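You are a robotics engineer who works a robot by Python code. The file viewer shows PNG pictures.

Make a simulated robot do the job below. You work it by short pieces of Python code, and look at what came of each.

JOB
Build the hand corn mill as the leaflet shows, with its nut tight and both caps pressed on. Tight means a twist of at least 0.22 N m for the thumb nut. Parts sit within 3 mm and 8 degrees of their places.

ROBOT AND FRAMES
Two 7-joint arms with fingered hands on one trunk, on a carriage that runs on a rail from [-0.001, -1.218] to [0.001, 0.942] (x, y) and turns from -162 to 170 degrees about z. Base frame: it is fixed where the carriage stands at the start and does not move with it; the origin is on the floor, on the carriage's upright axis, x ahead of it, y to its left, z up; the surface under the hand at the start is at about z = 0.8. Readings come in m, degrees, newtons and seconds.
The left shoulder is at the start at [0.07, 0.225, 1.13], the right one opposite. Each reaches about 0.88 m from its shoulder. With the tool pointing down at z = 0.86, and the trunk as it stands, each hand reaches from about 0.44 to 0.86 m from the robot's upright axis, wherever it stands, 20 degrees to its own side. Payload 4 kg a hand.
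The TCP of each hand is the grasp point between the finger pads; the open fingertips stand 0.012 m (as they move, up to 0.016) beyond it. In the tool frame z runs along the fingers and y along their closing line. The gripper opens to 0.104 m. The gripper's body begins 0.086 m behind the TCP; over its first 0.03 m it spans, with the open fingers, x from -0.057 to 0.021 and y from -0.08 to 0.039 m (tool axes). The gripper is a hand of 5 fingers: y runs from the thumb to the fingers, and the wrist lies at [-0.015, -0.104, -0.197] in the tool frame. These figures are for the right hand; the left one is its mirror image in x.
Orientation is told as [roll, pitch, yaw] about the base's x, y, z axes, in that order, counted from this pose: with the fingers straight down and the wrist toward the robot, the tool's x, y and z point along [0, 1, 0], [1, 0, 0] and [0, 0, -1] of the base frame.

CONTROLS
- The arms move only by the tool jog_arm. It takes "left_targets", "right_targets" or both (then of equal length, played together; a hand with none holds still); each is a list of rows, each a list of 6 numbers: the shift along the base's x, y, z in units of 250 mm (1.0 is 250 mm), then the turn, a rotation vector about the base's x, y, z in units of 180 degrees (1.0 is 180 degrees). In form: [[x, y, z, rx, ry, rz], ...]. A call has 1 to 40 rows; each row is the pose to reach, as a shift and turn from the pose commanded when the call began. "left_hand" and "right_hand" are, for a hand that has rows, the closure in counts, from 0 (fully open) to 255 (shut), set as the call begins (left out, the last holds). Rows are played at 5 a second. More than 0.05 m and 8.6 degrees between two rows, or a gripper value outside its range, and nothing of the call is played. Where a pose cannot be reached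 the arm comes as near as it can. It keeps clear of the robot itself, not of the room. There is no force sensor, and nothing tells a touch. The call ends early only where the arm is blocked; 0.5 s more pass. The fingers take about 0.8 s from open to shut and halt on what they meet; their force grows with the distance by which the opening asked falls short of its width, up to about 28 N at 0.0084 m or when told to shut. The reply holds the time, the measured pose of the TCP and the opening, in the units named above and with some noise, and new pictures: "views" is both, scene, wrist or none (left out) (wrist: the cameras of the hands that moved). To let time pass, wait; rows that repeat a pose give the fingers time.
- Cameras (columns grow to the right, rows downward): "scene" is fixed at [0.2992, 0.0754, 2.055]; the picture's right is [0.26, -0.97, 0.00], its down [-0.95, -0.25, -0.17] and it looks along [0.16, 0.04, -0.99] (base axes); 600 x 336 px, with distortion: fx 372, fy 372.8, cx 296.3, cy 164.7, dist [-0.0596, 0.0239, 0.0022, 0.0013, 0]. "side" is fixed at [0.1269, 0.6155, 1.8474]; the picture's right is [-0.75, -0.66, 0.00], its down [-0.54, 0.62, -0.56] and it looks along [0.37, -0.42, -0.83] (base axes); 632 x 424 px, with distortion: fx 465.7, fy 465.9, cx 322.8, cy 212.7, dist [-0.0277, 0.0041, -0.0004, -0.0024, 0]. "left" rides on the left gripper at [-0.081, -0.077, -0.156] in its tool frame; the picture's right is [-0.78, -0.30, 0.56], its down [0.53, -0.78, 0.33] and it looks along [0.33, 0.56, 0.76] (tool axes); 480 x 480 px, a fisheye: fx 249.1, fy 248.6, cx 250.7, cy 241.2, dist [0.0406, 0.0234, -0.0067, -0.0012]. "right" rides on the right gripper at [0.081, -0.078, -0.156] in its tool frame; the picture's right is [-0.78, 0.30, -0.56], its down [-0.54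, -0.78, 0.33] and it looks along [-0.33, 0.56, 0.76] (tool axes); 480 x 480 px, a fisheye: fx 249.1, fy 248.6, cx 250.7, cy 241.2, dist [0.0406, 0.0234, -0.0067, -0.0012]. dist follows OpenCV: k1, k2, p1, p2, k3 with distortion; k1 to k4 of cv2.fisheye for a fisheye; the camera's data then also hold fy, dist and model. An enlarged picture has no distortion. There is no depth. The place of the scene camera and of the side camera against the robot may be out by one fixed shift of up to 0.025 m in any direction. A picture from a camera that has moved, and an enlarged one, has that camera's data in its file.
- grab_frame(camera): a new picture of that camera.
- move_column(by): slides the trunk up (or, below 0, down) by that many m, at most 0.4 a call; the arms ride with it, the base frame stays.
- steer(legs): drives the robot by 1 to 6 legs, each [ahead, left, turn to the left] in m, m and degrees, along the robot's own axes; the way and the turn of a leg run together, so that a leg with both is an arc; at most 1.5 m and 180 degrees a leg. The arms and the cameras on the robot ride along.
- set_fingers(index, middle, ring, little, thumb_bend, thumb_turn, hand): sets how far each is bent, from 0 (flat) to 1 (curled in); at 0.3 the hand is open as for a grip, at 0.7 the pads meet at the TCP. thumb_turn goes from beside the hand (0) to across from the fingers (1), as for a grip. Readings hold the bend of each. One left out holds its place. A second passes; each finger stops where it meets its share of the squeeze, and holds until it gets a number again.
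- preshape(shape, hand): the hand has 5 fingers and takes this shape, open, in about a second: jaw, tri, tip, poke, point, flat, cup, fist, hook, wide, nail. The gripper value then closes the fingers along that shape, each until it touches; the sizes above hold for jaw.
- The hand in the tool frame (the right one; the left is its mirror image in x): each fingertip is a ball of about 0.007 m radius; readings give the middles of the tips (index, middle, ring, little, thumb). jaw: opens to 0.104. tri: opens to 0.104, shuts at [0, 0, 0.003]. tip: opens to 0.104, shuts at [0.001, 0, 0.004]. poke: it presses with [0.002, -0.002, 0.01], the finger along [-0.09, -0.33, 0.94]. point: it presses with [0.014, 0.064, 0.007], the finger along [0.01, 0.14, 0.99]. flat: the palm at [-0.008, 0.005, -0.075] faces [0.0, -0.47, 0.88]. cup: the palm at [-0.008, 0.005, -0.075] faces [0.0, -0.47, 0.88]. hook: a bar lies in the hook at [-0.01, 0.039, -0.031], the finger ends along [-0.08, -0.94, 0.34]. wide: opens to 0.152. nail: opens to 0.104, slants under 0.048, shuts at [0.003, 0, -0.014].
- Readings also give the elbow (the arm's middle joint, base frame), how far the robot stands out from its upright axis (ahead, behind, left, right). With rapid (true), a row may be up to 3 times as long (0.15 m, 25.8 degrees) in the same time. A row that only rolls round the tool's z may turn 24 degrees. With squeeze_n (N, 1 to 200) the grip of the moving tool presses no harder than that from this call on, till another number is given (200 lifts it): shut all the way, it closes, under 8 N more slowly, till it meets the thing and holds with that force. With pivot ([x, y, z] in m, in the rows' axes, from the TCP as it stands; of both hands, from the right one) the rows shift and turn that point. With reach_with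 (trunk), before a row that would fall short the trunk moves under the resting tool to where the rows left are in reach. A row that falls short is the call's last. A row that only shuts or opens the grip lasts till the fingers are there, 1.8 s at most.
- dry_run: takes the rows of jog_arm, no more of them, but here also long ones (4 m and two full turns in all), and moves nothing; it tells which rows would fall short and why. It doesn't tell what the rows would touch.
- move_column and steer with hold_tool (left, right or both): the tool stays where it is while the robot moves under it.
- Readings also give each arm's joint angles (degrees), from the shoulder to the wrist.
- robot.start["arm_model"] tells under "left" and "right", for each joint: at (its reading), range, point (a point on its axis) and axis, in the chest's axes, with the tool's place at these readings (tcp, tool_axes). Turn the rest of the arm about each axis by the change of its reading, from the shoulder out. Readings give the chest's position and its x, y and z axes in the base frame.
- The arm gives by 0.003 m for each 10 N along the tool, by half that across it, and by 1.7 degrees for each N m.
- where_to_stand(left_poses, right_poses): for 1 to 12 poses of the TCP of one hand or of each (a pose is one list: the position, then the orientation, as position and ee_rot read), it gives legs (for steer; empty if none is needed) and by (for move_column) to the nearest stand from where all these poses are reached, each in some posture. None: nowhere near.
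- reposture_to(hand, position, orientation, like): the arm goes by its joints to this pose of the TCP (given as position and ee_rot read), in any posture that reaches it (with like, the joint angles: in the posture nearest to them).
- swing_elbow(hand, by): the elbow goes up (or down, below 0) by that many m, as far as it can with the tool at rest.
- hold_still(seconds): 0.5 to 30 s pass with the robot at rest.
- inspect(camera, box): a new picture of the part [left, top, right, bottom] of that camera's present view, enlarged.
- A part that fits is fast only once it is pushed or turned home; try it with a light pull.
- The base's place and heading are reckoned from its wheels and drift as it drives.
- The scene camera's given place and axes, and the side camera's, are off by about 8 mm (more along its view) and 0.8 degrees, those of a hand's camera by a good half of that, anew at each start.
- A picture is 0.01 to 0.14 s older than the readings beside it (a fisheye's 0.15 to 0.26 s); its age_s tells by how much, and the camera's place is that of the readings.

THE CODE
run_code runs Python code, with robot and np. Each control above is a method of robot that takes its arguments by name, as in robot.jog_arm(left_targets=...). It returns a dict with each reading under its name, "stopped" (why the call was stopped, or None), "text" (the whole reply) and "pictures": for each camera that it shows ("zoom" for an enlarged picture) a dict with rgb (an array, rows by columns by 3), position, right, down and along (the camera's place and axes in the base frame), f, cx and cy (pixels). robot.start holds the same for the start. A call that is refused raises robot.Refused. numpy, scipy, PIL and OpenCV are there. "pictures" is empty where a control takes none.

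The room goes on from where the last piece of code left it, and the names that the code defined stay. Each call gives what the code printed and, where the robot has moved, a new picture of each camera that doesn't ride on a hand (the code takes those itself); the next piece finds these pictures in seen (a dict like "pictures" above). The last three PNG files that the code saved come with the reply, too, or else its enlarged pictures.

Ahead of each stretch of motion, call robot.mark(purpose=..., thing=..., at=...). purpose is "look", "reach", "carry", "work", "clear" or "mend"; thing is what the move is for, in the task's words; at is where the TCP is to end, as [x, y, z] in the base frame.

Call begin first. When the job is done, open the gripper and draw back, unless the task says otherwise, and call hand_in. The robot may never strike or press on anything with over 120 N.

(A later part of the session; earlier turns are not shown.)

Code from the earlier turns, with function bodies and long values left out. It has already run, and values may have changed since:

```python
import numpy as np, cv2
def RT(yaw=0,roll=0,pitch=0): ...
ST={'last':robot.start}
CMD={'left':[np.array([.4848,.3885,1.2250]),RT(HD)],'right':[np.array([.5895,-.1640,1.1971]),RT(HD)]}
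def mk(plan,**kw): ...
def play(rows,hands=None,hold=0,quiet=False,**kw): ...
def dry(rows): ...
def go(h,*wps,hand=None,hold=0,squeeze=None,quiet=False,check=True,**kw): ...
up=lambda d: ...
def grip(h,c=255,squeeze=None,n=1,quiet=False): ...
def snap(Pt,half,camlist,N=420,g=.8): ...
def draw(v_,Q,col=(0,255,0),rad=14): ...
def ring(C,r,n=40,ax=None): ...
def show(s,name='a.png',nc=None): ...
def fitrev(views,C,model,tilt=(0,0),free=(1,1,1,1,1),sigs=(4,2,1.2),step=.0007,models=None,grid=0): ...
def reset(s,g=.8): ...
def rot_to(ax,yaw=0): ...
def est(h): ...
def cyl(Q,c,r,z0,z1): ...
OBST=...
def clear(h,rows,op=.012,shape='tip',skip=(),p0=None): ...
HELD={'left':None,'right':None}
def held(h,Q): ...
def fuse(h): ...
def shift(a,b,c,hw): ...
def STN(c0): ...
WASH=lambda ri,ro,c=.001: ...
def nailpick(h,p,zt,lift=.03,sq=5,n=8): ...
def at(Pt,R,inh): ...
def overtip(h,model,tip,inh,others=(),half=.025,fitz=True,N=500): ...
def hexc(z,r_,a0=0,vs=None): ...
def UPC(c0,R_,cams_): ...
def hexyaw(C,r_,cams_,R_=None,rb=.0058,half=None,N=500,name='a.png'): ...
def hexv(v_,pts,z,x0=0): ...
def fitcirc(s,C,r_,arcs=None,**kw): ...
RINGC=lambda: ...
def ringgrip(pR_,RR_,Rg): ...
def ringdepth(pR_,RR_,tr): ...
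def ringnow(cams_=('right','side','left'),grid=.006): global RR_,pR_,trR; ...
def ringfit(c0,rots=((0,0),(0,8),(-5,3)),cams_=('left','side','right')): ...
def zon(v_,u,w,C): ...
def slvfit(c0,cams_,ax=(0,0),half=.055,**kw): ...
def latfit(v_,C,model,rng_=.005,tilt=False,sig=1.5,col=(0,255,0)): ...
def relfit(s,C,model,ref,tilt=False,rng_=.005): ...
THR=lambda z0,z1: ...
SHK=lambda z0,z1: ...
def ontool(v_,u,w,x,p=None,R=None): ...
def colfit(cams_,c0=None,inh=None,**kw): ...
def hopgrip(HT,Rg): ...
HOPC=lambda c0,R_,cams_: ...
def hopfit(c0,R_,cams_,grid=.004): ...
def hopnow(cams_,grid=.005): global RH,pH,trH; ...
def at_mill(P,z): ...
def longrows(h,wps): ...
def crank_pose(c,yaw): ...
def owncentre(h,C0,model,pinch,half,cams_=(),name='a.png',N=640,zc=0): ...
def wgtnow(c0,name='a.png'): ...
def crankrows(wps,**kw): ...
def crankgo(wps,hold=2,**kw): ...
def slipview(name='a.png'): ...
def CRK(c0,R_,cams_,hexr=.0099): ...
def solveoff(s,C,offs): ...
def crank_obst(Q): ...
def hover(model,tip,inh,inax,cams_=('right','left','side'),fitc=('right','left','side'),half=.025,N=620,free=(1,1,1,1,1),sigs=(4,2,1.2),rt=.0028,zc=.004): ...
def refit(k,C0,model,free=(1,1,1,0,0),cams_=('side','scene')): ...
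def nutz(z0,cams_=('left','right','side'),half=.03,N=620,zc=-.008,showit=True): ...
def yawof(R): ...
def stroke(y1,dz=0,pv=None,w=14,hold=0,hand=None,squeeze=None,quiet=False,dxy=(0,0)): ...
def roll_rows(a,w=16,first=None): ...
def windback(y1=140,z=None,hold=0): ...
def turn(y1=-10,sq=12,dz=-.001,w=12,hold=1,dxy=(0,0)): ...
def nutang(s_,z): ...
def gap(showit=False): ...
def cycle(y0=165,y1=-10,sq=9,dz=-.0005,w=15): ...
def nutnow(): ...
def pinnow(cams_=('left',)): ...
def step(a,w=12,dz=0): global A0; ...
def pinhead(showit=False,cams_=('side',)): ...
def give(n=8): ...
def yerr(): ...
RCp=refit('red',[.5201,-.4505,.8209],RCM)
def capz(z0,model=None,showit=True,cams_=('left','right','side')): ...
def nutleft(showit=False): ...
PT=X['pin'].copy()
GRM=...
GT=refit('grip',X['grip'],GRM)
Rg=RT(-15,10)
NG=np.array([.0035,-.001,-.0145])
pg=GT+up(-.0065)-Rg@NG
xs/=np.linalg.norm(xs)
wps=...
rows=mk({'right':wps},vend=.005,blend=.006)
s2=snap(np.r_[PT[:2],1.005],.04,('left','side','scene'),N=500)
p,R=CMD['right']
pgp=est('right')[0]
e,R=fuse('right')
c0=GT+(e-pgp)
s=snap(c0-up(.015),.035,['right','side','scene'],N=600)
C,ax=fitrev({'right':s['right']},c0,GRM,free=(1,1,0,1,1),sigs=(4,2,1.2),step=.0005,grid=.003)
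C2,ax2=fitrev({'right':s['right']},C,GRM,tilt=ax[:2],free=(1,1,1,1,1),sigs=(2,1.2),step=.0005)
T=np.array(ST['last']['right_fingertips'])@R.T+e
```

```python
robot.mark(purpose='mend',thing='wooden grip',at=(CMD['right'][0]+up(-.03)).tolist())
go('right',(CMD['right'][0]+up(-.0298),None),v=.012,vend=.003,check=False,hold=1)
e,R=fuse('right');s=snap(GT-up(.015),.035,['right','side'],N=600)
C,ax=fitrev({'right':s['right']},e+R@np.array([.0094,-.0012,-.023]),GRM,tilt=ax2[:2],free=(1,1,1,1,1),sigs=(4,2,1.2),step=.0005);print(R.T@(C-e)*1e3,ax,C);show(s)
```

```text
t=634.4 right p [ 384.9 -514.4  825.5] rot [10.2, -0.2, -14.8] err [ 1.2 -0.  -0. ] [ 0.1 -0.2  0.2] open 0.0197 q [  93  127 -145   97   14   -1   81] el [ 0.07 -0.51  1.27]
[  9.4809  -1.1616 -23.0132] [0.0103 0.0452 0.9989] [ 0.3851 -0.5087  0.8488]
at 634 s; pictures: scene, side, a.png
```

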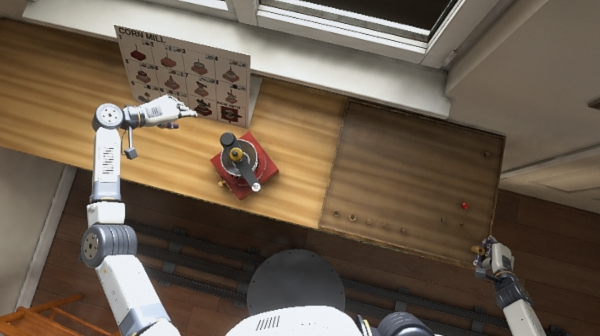

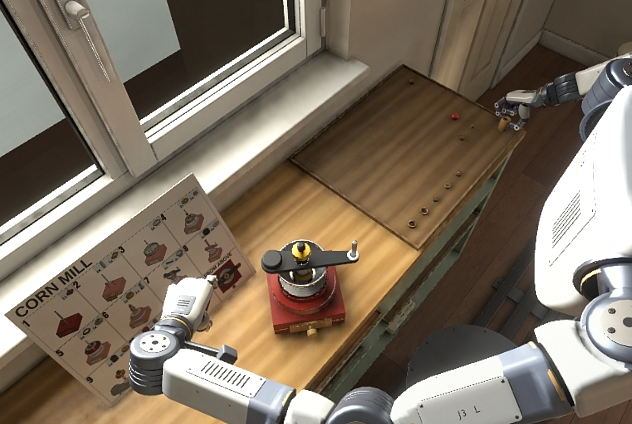

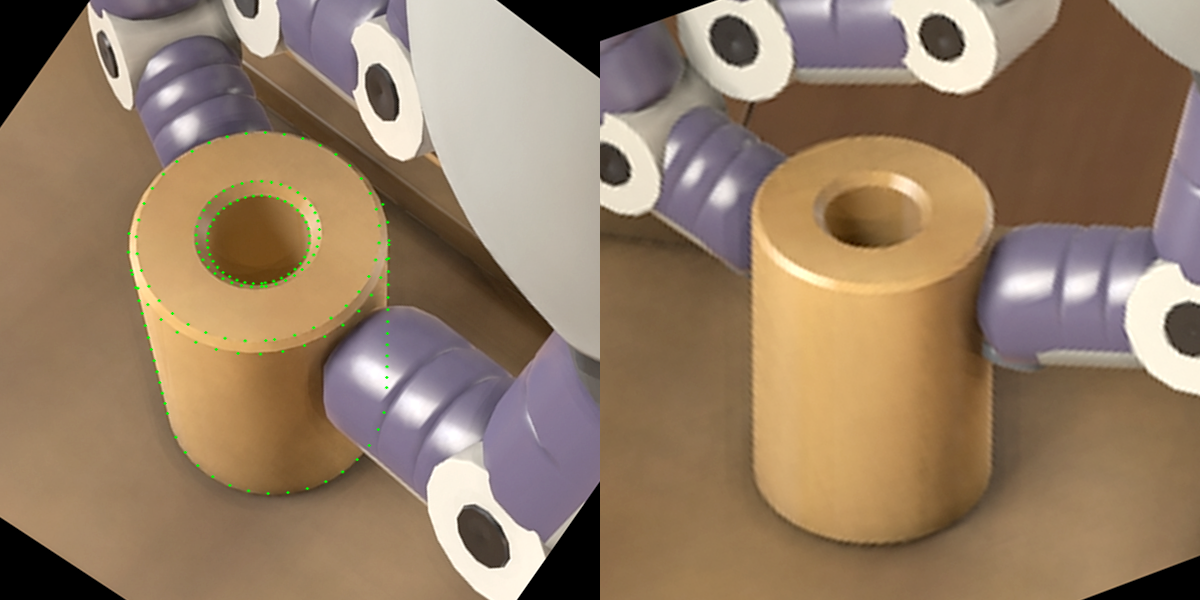

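```python
INH=np.array([.0093,-.0011,-.0228]);INA=np.array([.2246,.007,-.9744]);RW=RT(25,13)
robot.mark(purpose='carry',thing='wooden grip',at=at(PT+up(-.009),RW,INH)[0].tolist())
held('right',ring(C-ax*.039,.014,12))
rows=mk({'right':[(CMD['right'][0]+up(.03),None),at([.42,-.46,.92],RT(-12,11),INH),at([.51,-.22,.98],RT(0,12),INH),at([.49,.0,1.06],RT(16,13),INH),at([.42,.16,1.12],RT(24,13),INH),at(PT+up(.073),RW,INH),at(PT+up(.047),RW,INH)]},v=.035,acc=.008,vend=.004,blend=.008);m=clear('right',rows,.024,'nail');assert dry(rows)
play(rows,hold=2)
C,ax,s=hover(GRM,PT,INH,INA,half=.04,rt=.0036,zc=.016)
```

```text
clear mm: {'table': (9, 0.0, [5, 13, 17]), 'tray': (3, 0.0, [5, 13, 17]), 'pin': (10, 31.0, [-9, -10, 14]), 'rimnear': (19, 0.0, [0, -35, -20])} rows 31
t=641.4 right p [ 396.2  211.1 1060.4] rot [13.0, 0.1, 25.3] err [-1.  -0.3 -1.6] [-0.   0.1  0.3] open 0.019 q [ 89  22 -98 123  46 -80 109] el [ 0.49 -0.16  1.29]
part-tip [-0.2  0.7 45.1] axis [-0.035  0.003  0.999] in hand [  9.8  -0.9 -21.9] [ 0.243 -0.031 -0.97 ] err [-0.1 -0.  -1.2] open 0.019
at 641 s; pictures: scene, side, a.png
```

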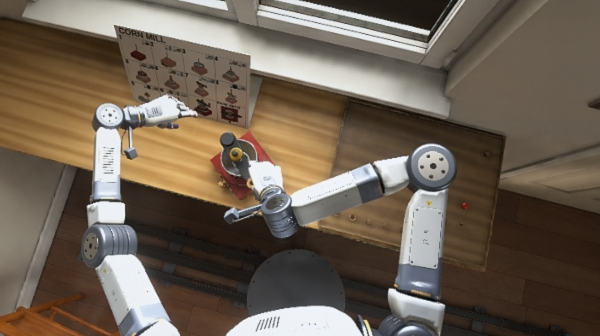

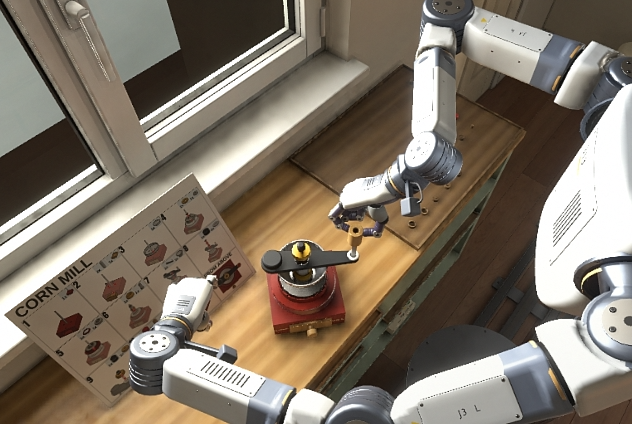

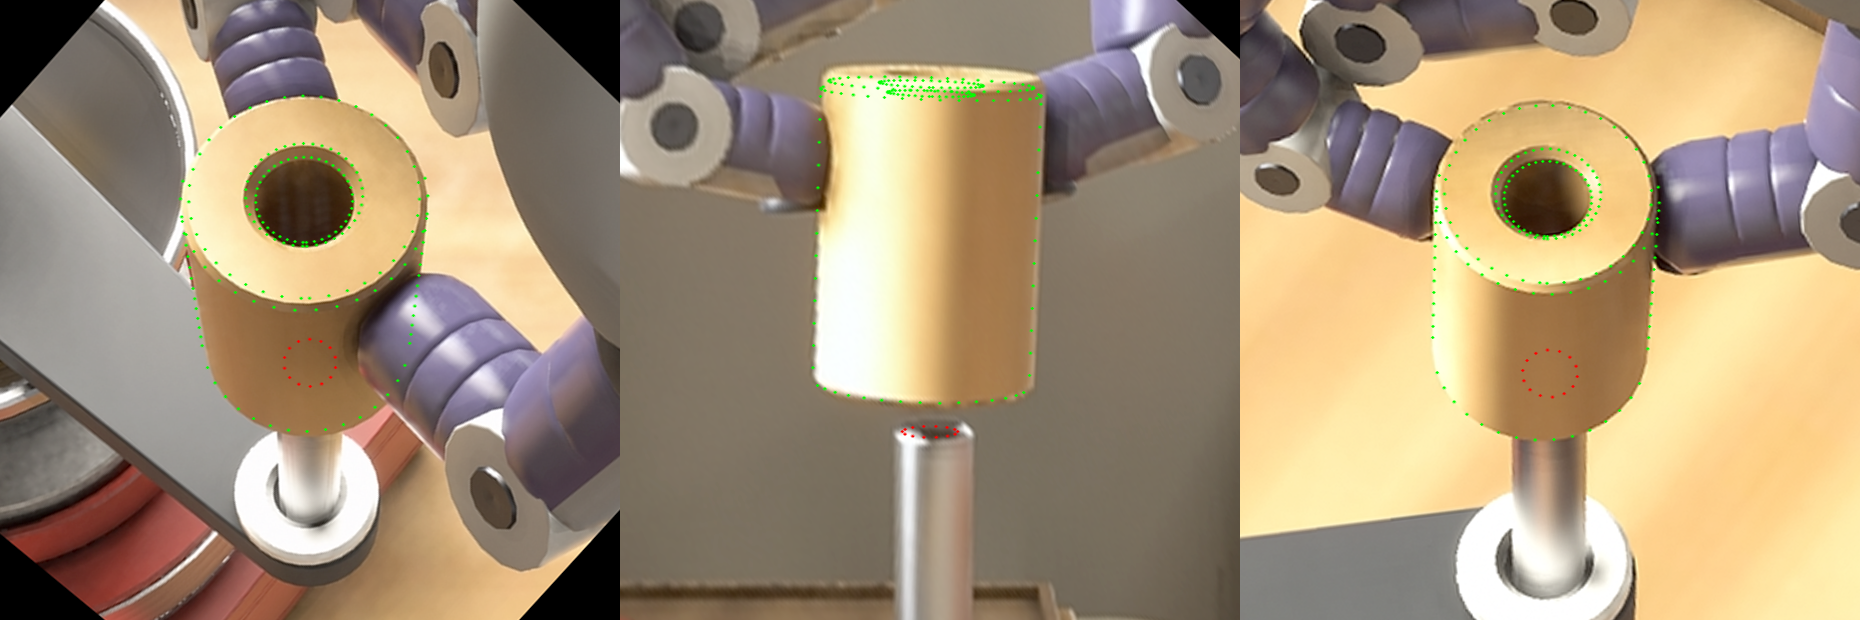

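```python
d=solveoff(s,PT,dict(right=-.2,left=-1.3,side=-1.1))*.8
p,R=CMD['right'];Bt=C-ax*.04;inh=R.T@(Bt-p);R2=rot_to(ax)@R;b1=Bt-d
go('right',at(b1+up(-.002),R2,inh),at(b1+up(-.02),R2,inh),v=.005,blend=.001,hold=2,check=False)
C,ax,s=hover(GRM,PT,INH,INA,half=.04,rt=.0036,zc=.0)
```

```text
offset mm [1.26 0.16] res [ 0.02  0.04 -0.05]
t=642.9 right p [ 396.1  211.7 1040.3] rot [14.0, 1.6, 25.3] err [-0.7  0.5 -1.6] [ 0.1 -0.1  0.3] open 0.019 q [  87   22 -100  122   44  -77  109] el [ 0.49 -0.16  1.28]
part-tip [-0.3  1.  24.6] axis [-0.002  0.003  1.   ] in hand [  9.9  -1.1 -22.2] [ 0.246 -0.031 -0.969] err [-0.4  0.6 -2. ] open 0.019
at 643 s; pictures: scene, side, a.png
```

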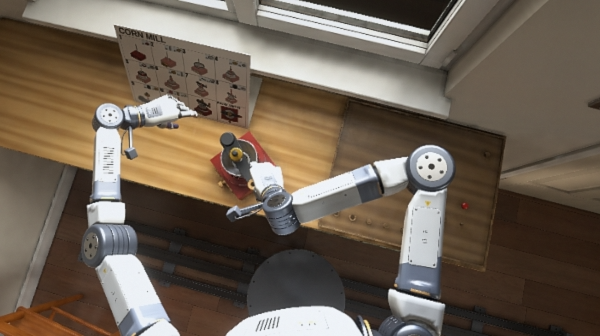

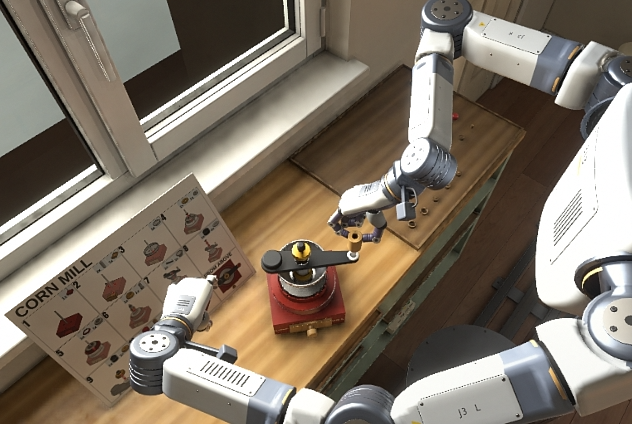

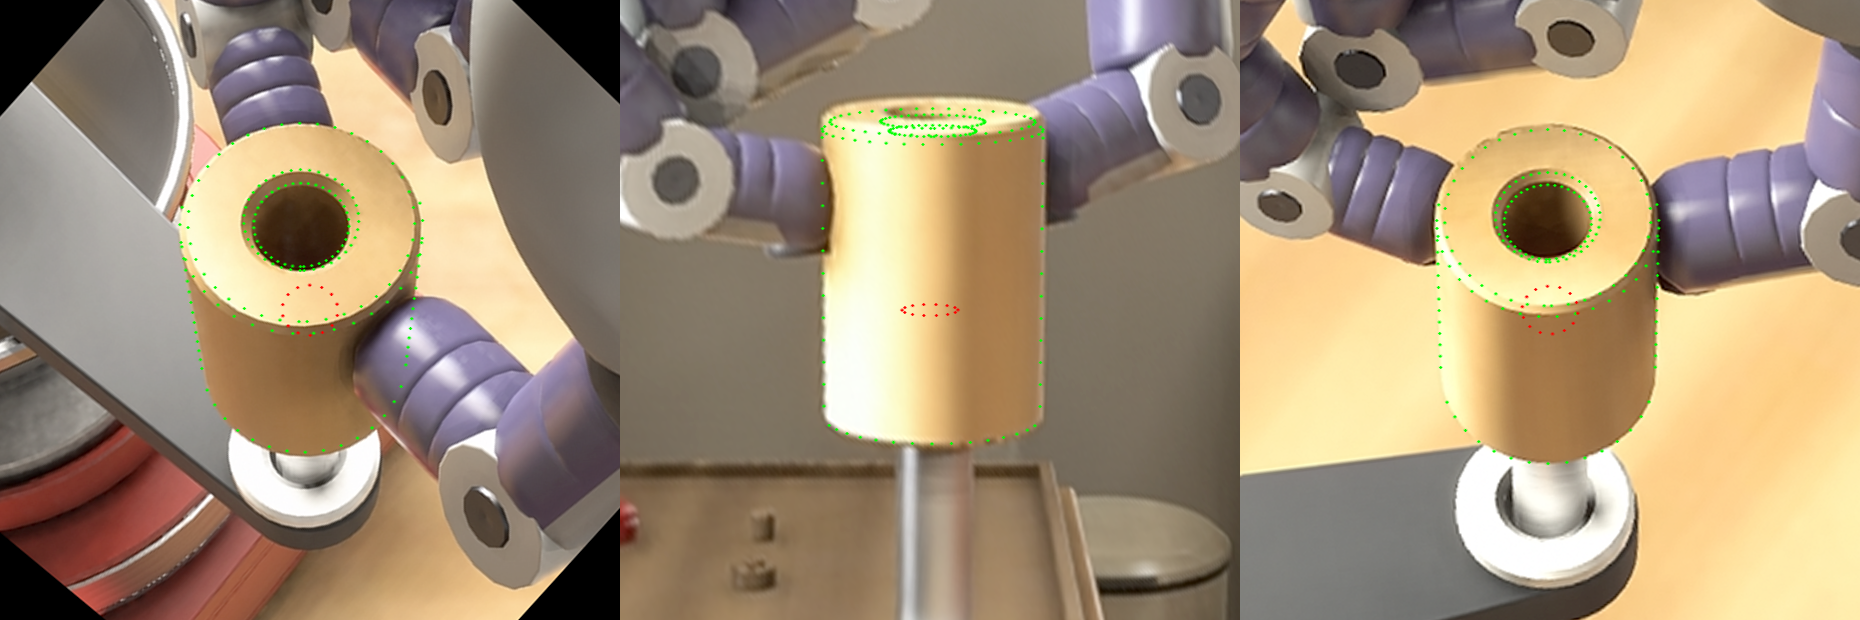

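```python
go('right',(CMD['right'][0]+[.0001,-.0003,-.0345],None),v=.009,vend=.004,hold=2,check=True)
fuse('right');s=snap(np.r_[PT[:2],1.015],.04,('right','left','side'),N=600);show(s)
```

```text
t=644.4 right p [ 396.4  210.6 1008.1] rot [14.1, 1.6, 25.3] err [-0.5 -0.3  0.7] [ 0.1 -0.1  0.3] open 0.0191 q [  83   22 -102  121   38  -76  110] el [ 0.49 -0.16  1.25]
at 644 s; pictures: scene, side, a.png
```

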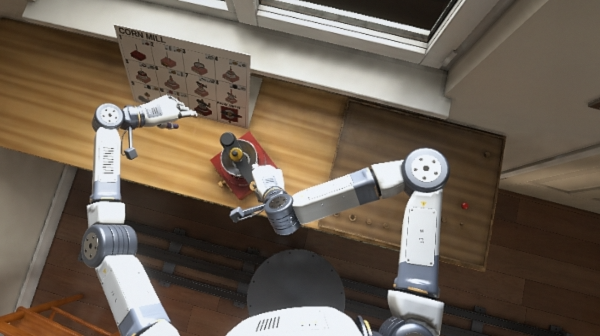

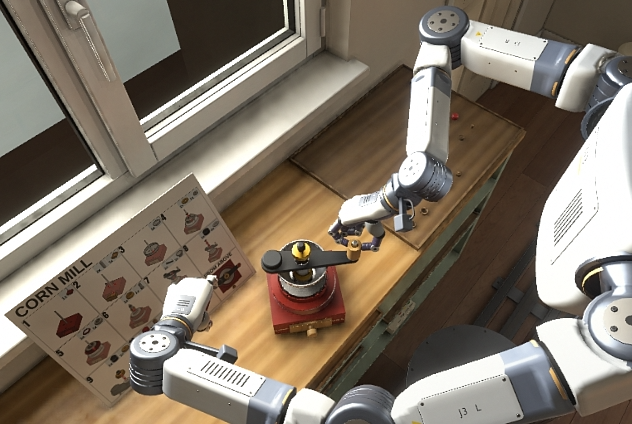

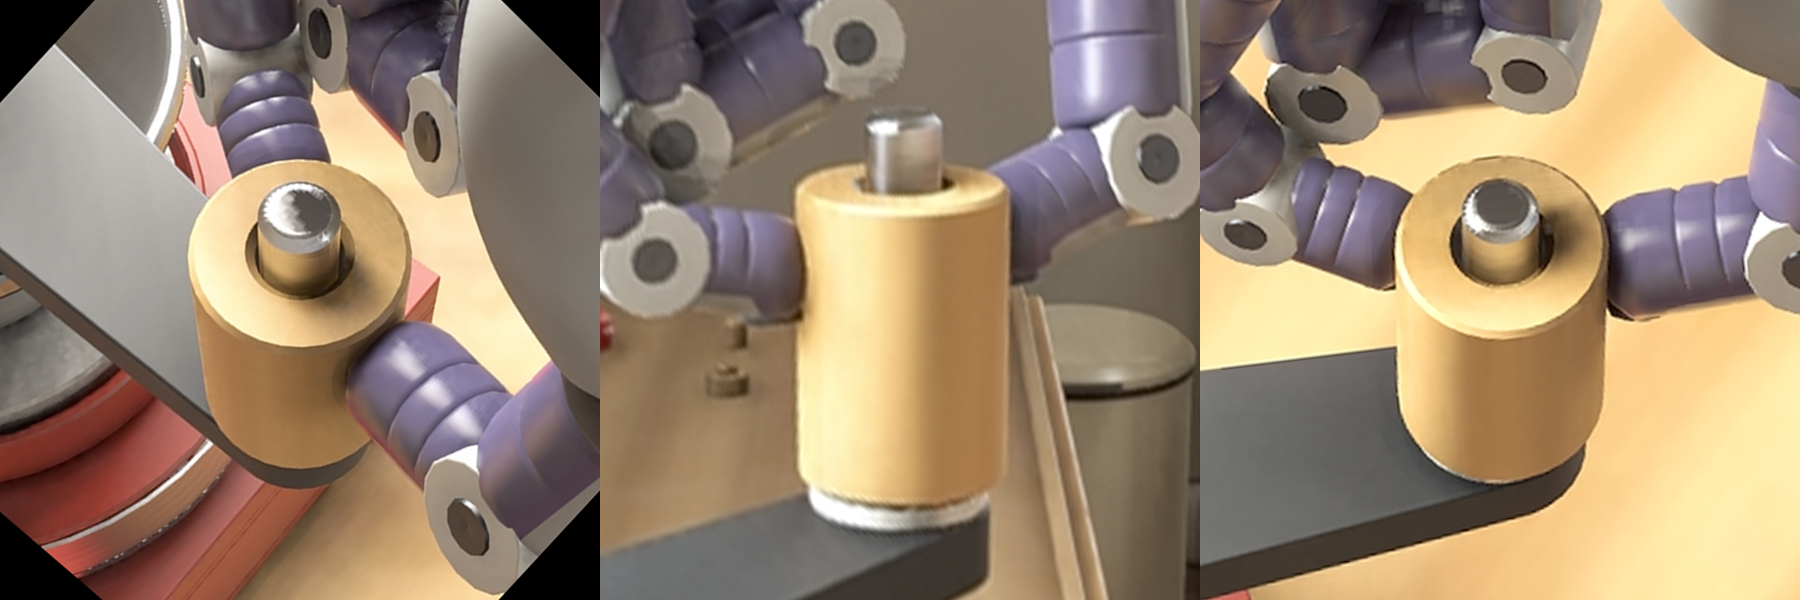

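```python
HELD['right']=None;OBST['wgrip']=lambda Q:cyl(Q,PT,.014,.99,1.030)
RCM=[('c',.0062,0),('c',.010,-.0033,[(180,110)]),('s',.010,-.015,-.008),('c',.0096,-.016,[(180,70)])]
RCp=refit('red',RCp+up(.001),RCM,free=(1,1,1,0,0))
Rg=RT(-22);NR=np.array([.0027,-.0015,-.0145]);pg=np.r_[RCp[:2],.8158]-Rg@NR
p,R=CMD['right'];xs=-R[:,0]*[1,1,0];xs/=np.linalg.norm(xs)
wps=[(p+xs*.03+up(.012),R),((.50,.0,1.0),RT(15,8)),((.545,-.25,.94),RT(-8,2)),(pg+up(.075)+[.005,.025,0],RT(-21)),(pg+up(.048),Rg),(pg+up(.024),Rg)]
rows=mk({'right':wps},vend=.005,blend=.006);assert dry(rows);m=clear('right',rows,.034,'nail');print(dry(mk({'right':wps+[(pg,Rg)]})))
robot.mark(purpose='clear',thing='wooden grip',at=(p+xs*.03+up(.012)).tolist())
grip('right',171,10,n=1,quiet=True)
robot.mark(purpose='reach',thing='red cap',at=pg.tolist())
play(rows,hold=2);print(ST['last']['right_fingertips'][0::4])
d=owncentre('right',RCp,RCM,NR,.035,('side',),N=700)
s2=snap(np.r_[PT[:2],1.015],.04,('left','side','scene'),N=500);show(s2,'b.png')
```

```text
red [ 0.5199 -0.4499  0.8222]
clear mm: {'table': (31, 23.0, [0, 22, -13]), 'tray': (24, 23.0, [0, 22, -13]), 'crank': (28, 0.0, [0, 22, -13]), 'pin': (7, 0.0, [-9, 5, -31]), 'pegs': (26, 23.0, [0, -40, -20]), 'p_red': (13, 23.0, [0, -22, -14]), 'wgrip': (0, 0.0, [-9, 5, -31])} rows 23
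True
t=650.9 right p [ 521.2 -454.2  824.6] rot [0.0, 0.0, -21.7] err [ 1.  -1.2 -0.7] [0.  0.  0.3] open 0.0354 q [  73   96 -130  100    6  -30  118] el [ 0.26 -0.5   1.29]
[[0.003, 0.0253, -0.0142], [0.0023, -0.0253, -0.0148]]
right part-model [-0.8 -0.   0. ] | part from pinch: left 0.1 ahead -2.5 top above -16.9 | world [ -2.3   1.  -16.9] | err [ 1.5 -1.  -0.7]
at 651 s; pictures: scene, side, a.png, b.png
```

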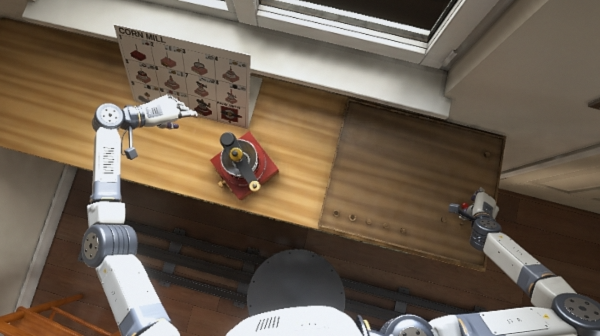

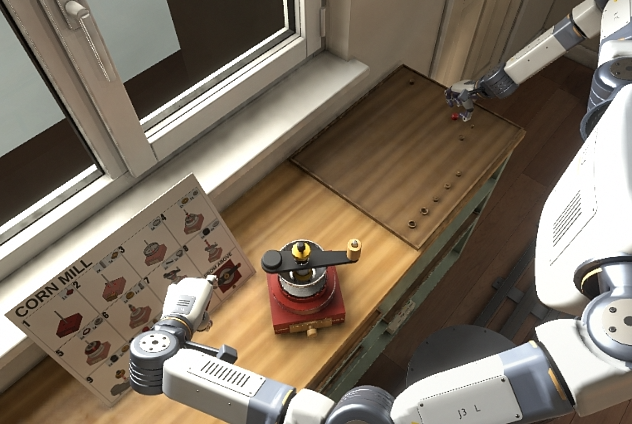

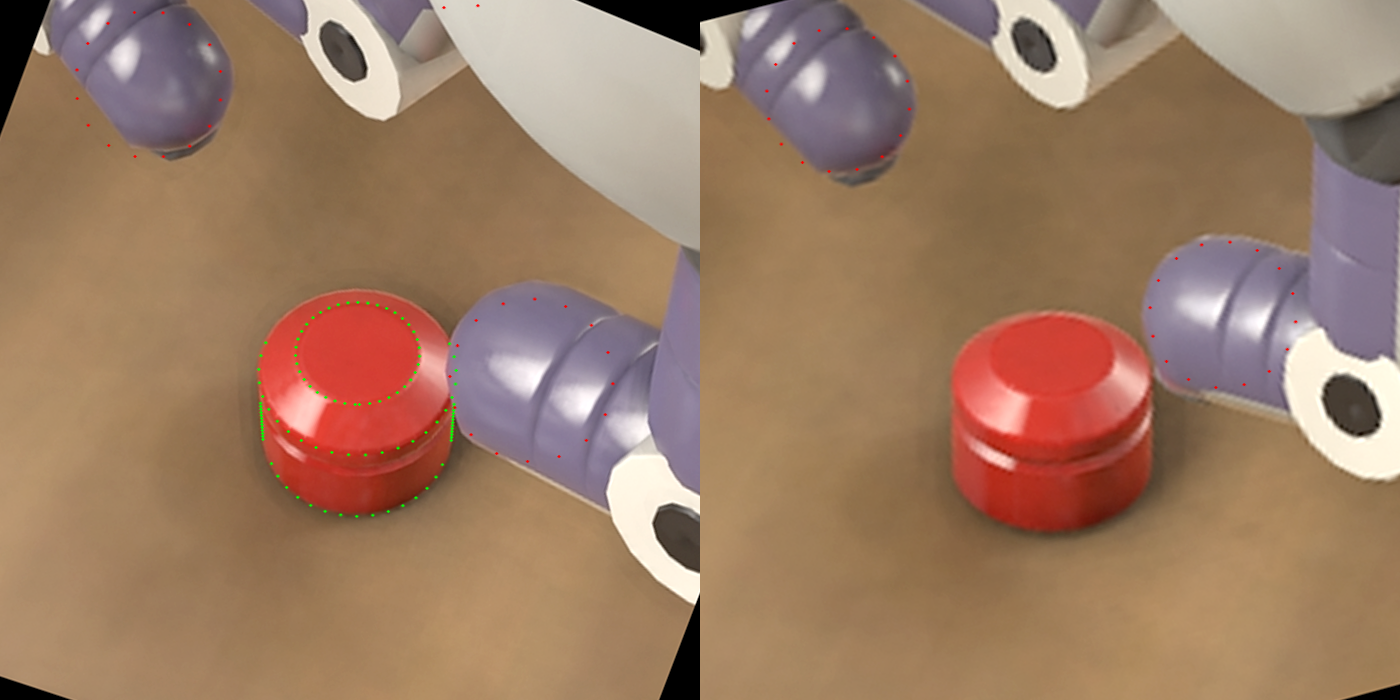

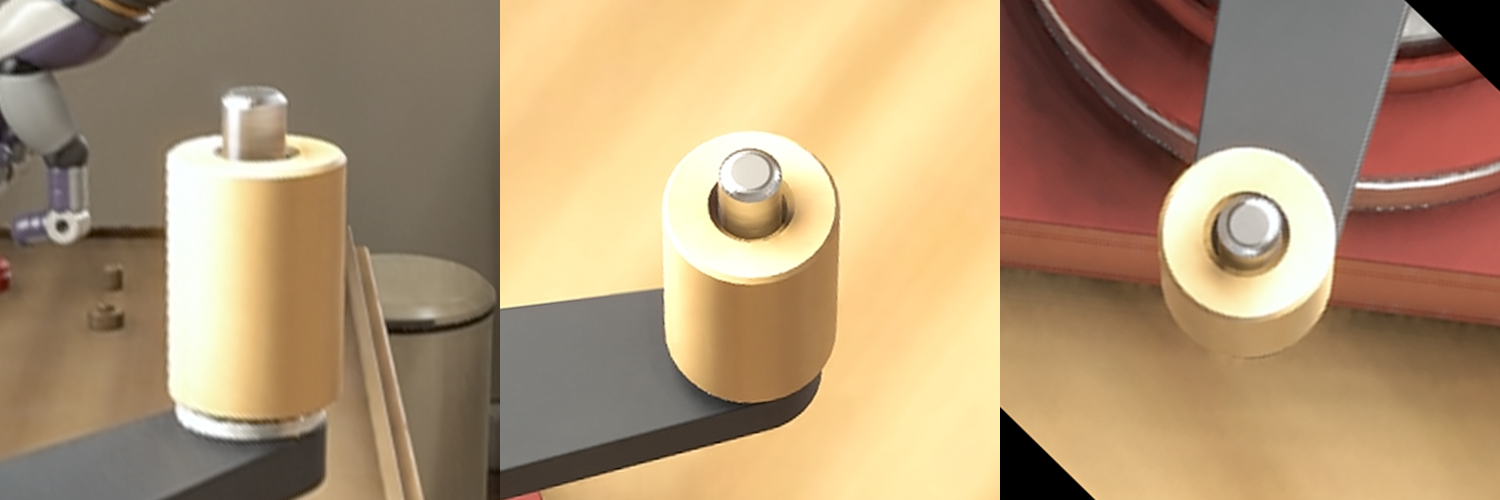

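```python
del OBST['p_red']
p,R=CMD['right']
go('right',(p+[-.0015,.0006,-.008],None),(p+[-.0015,.0006,-.0237],None),v=.009,blend=.002,check=False)
r=grip('right',255,7,n=5);pgp=est('right')[0]
go('right',(CMD['right'][0]+up(.03),None),v=.01,check=False,hold=1)
e,R=fuse('right');c0=RCp+(e-pgp)
s=snap(c0-up(.005),.025,['right','side','scene'],N=600);print(R.T@(c0-e)*1e3)
C,ax=fitrev({'right':s['right']},c0,RCM,free=(1,1,0,1,1),sigs=(4,2,1.2),step=.0005,grid=.003);print(R.T@(C-e)*1e3,ax,R.T@ax);show(s)
```

```text
t=652.0 right p [ 519.6 -451.7  802.3] rot [0.1, 0.0, -21.7] err [0.9 0.7 0.7] [ 0.1 -0.   0.3] open 0.0354 q [  72   91 -134   96   -1  -30  128] el [ 0.28 -0.5   1.28]
t=654.8 right p [ 519.7 -451.3  802.7] rot [0.0, -0.1, -21.7] err [1.  1.1 1.1] [-0.  -0.1  0.3] open 0.0134 q [  72   91 -134   97   -1  -30  128] el [ 0.28 -0.5   1.28]
  tips [0.0022, 0.0097, -0.013] [0.0021, -0.0203, -0.0153] [0.74, 0.99, 1.0, 1.0, 0.5, 1.0]
t=656.1 right p [ 519.5 -452.7  829.9] rot [0.0, 0.0, -21.7] err [ 0.8 -0.3 -1.7] [0.  0.  0.3] open 0.0129 q [  73   96 -130  100    6  -31  117] el [ 0.26 -0.51  1.29]
[  2.3261  -0.7251 -19.8095]
[  2.5906  -2.9696 -19.8079] [0.0105 0.0163 0.9998] [ 0.0213  0.0033 -0.9998]
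at 656 s; pictures: scene, side, a.png
```

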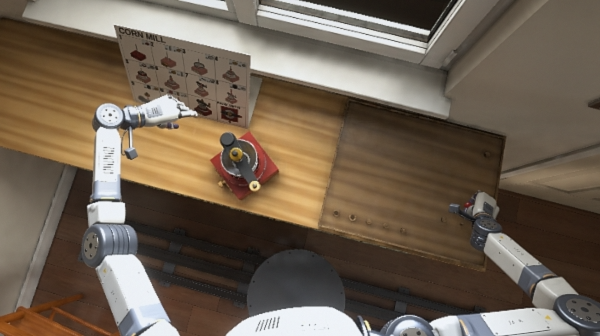

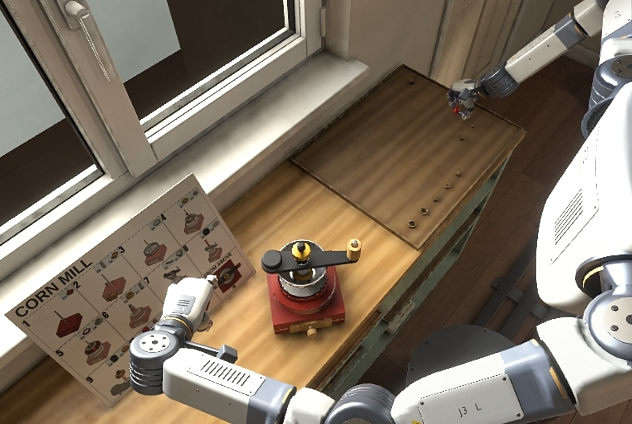

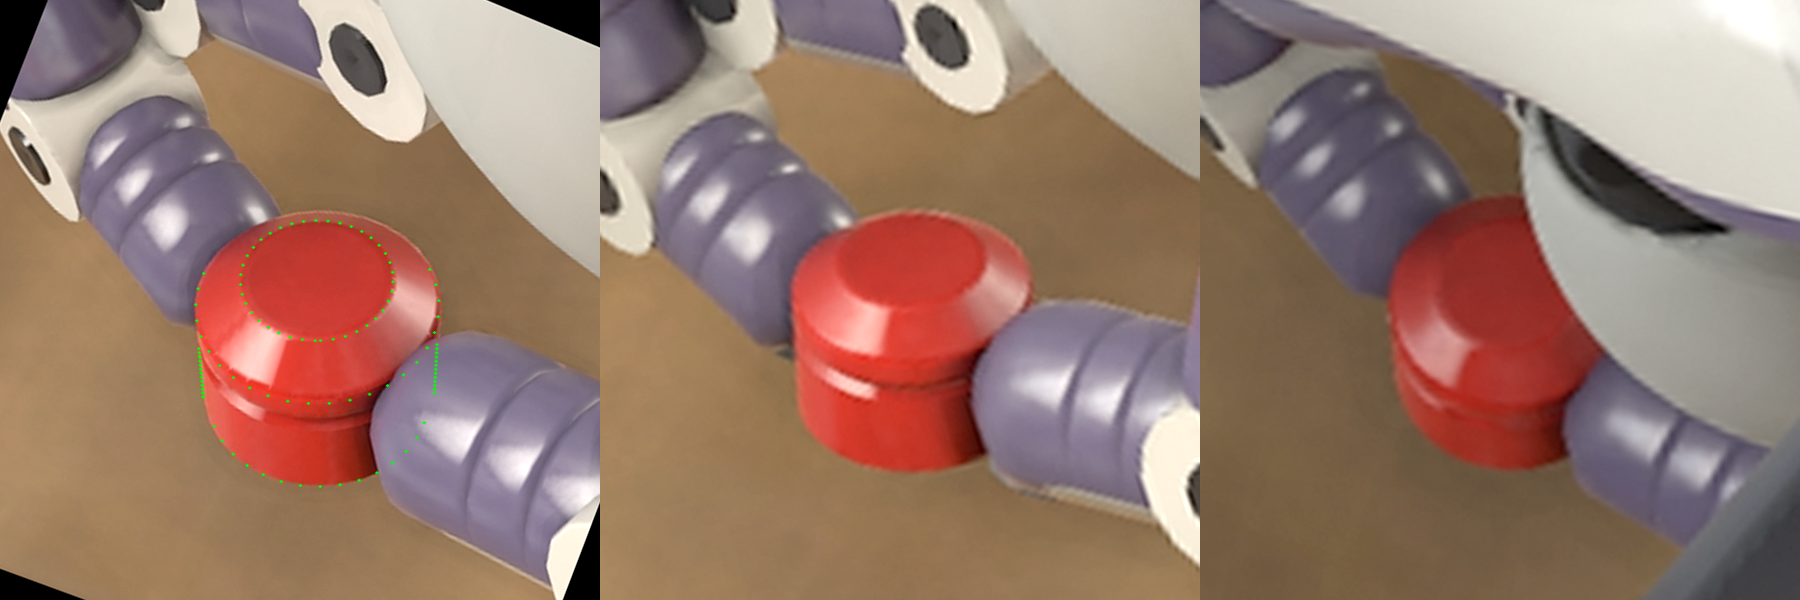

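```python
INH=np.array([.003,-.0033,-.0203]);RW=RT(28,0)
robot.mark(purpose='carry',thing='red cap',at=at(PT+up(.0065),RW,INH)[0].tolist())
held('right',ring(C-up(.016),.01,10))
rows=mk({'right':[at([.525,-.42,.91],RT(-18),INH),at([.535,-.2,.98],RT(2),INH),at([.495,.0,1.04],RT(18),INH),at([.42,.16,1.10],RT(27),INH),at(PT+up(.05),RW,INH),at(PT+up(.0225),RW,INH)]},v=.04,acc=.01,vend=.004,blend=.008);m=clear('right',rows,.017,'nail');assert dry(rows)
play(rows,hold=2)
C,ax,s=hover(RCM,PT,INH,np.array([0,0,-1.]),half=.022,rt=.0036,zc=.006,fitc=('right','side'))
```

```text
clear mm: {'table': (32, 0.0, [7, 7, -1]), 'tray': (26, 0.0, [7, 7, -1]), 'pin': (5, 26.0, [-1, -11, -1]), 'pegs': (33, 0.0, [0, -32, -20]), 'wgrip': (12, 26.0, [7, 7, -1])} rows 26
t=661.8 right p [ 397.1  214.9 1040.3] rot [0.3, 0.0, 28.0] err [-1.7  1.5 -1.2] [ 0.3  0.1 -0. ] open 0.0115 q [ 83  15 -96 118  44 -92  98] el [ 0.48 -0.12  1.26]
part-tip [-2.9  2.1 23.7] axis [0.059 0.001 0.998] in hand [  4.2  -4.4 -22.6] [-0.023  0.053 -0.998] err [-1.5  1.7 -1.1] open 0.0115
at 662 s; pictures: scene, side, a.png
```

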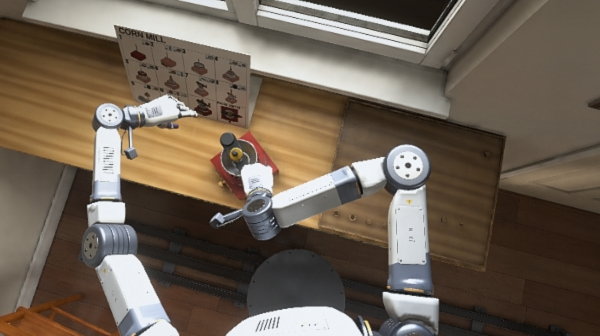

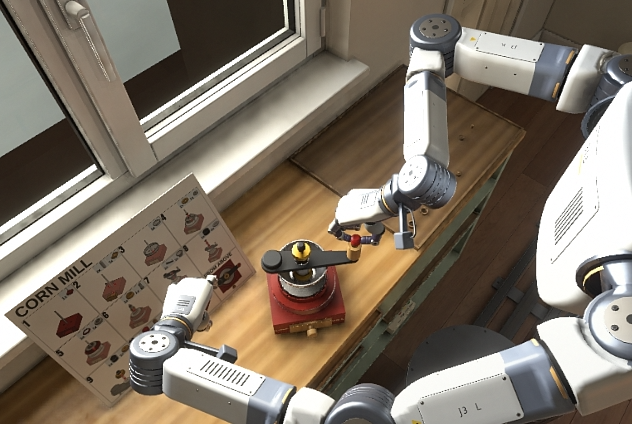

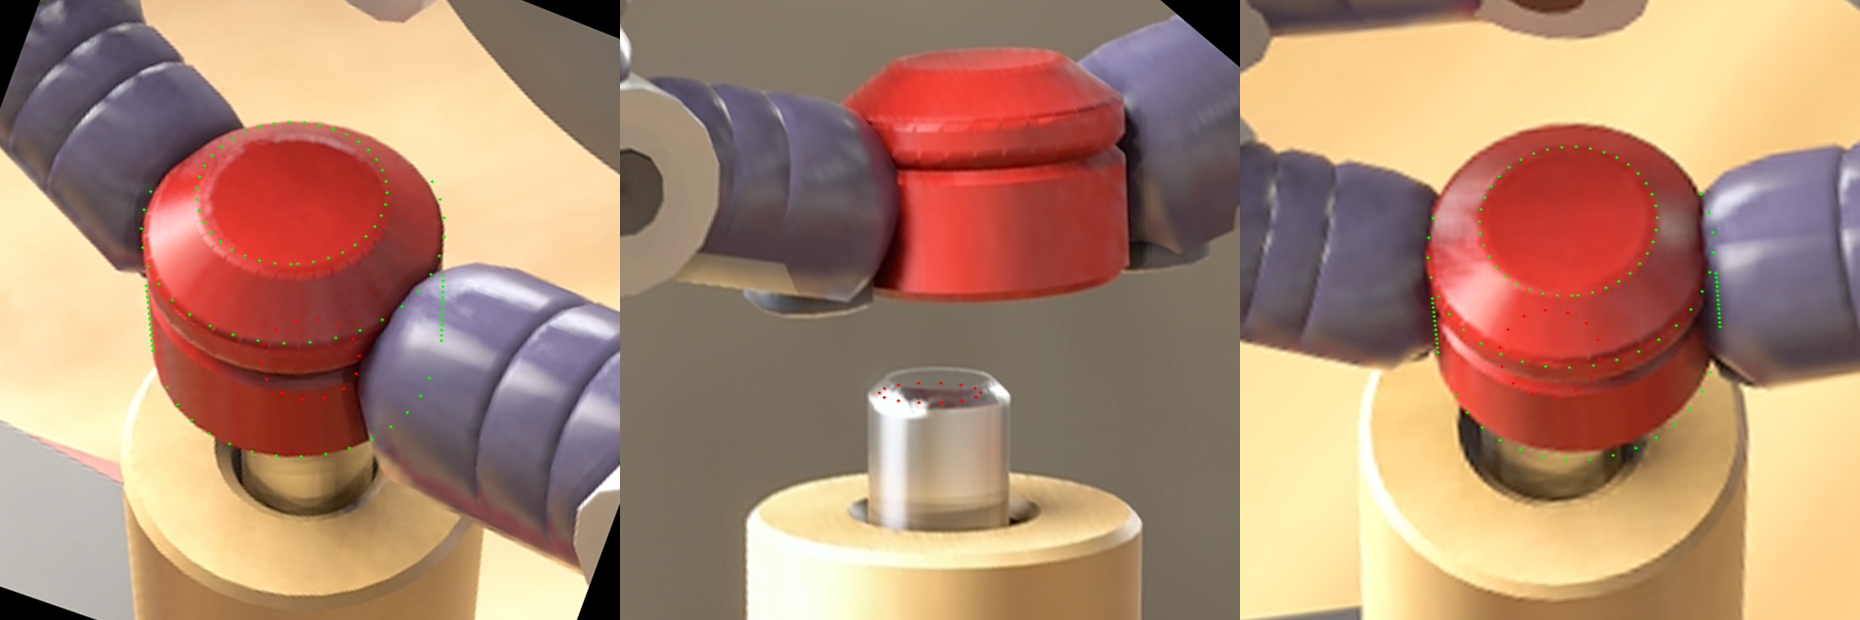

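```python
d=solveoff(s,PT,dict(right=-.75,left=3.5,side=1.85))*.88
ax=np.array([.045,0,1.]);ax/=np.linalg.norm(ax)
p,R=CMD['right'];Bt=C-ax*.016;inh=R.T@(Bt-p);R2=rot_to(ax)@R
go('right',at(Bt-d+up(-.0045),R2,inh),v=.004,hold=2,check=False)
fuse('right');s=snap(PT+up(.004),.02,('right','left','side'),N=600);show(s)
```

```text
offset mm [-3.47  1.86] res [-0.02 -0.02  0.03]
t=662.7 right p [ 400.8  213.6 1035.8] rot [-1.3, -2.1, 28.0] err [-1.3  1.8 -1.6] [-0.2  0.1 -0. ] open 0.0115 q [ 84  14 -98 118  42 -92  99] el [ 0.48 -0.12  1.26]
at 663 s; pictures: scene, side, a.png
```

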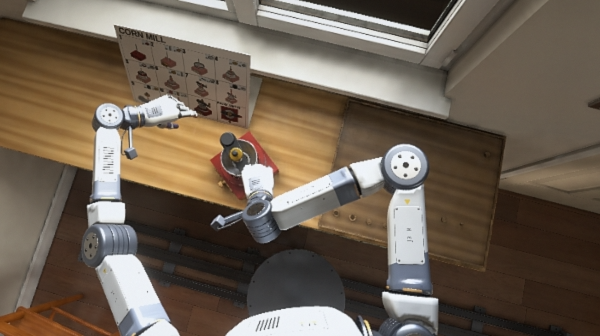

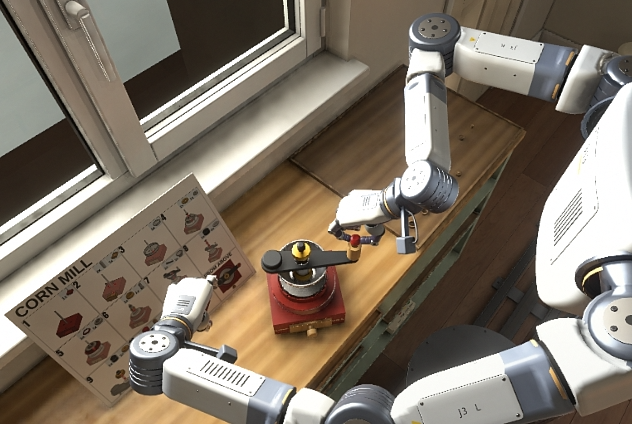

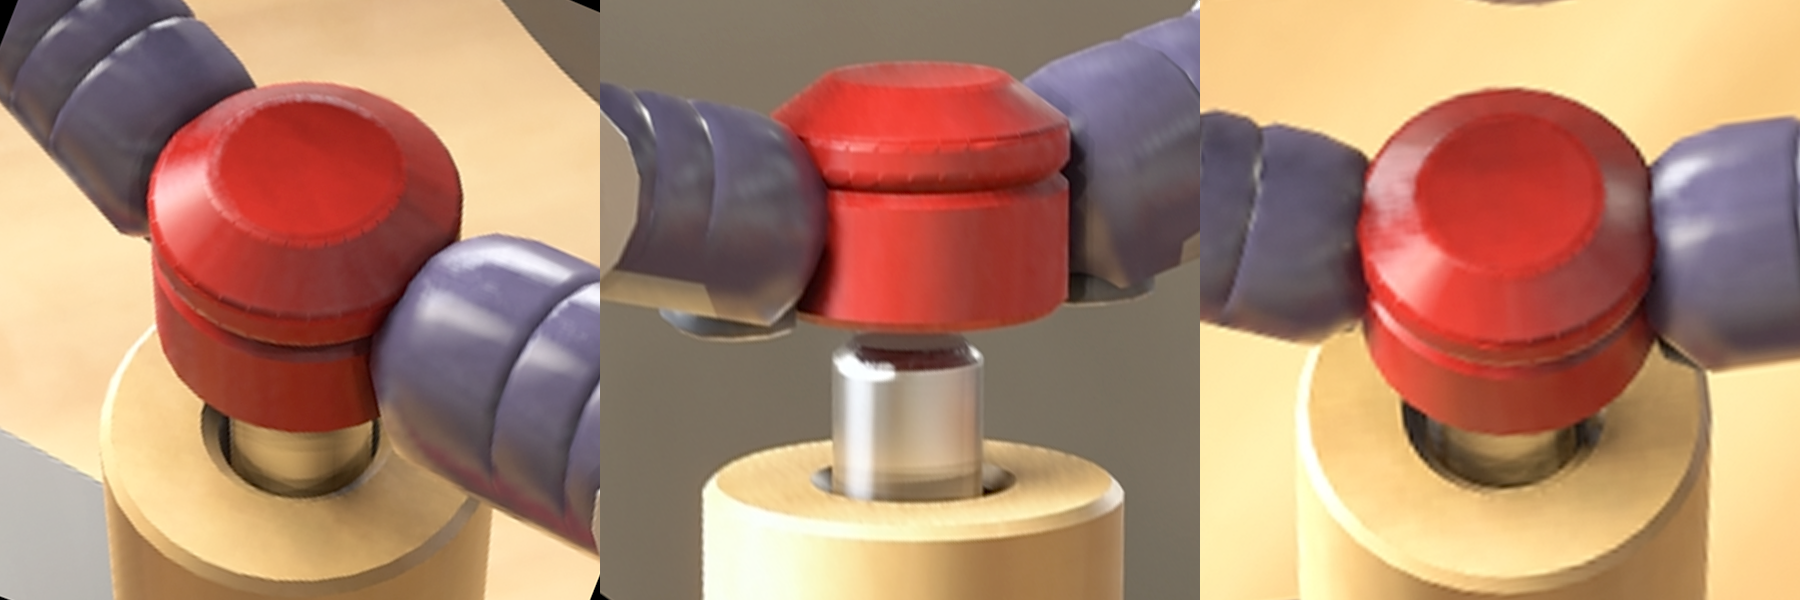

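```python
p,R=CMD['right']
go('right',(p+[.0003,0,-.0125],None),v=.004,hold=2,check=False)
e,R=fuse('right');s=snap(PT+up(-.002),.022,('right','left','side'),N=600);show(s);print(np.round((e-CMD['right'][0])*1e3,1))
```

```text
t=664.0 right p [ 402.4  210.7 1025. ] rot [-1.4, -2.1, 28.0] err [-0.  -1.1  0.1] [-0.2  0.1 -0. ] open 0.0115 q [ 83  14 -99 118  41 -92 100] el [ 0.48 -0.12  1.26]
[-0.1 -1.  -0.1]
at 664 s; pictures: scene, side, a.png
```

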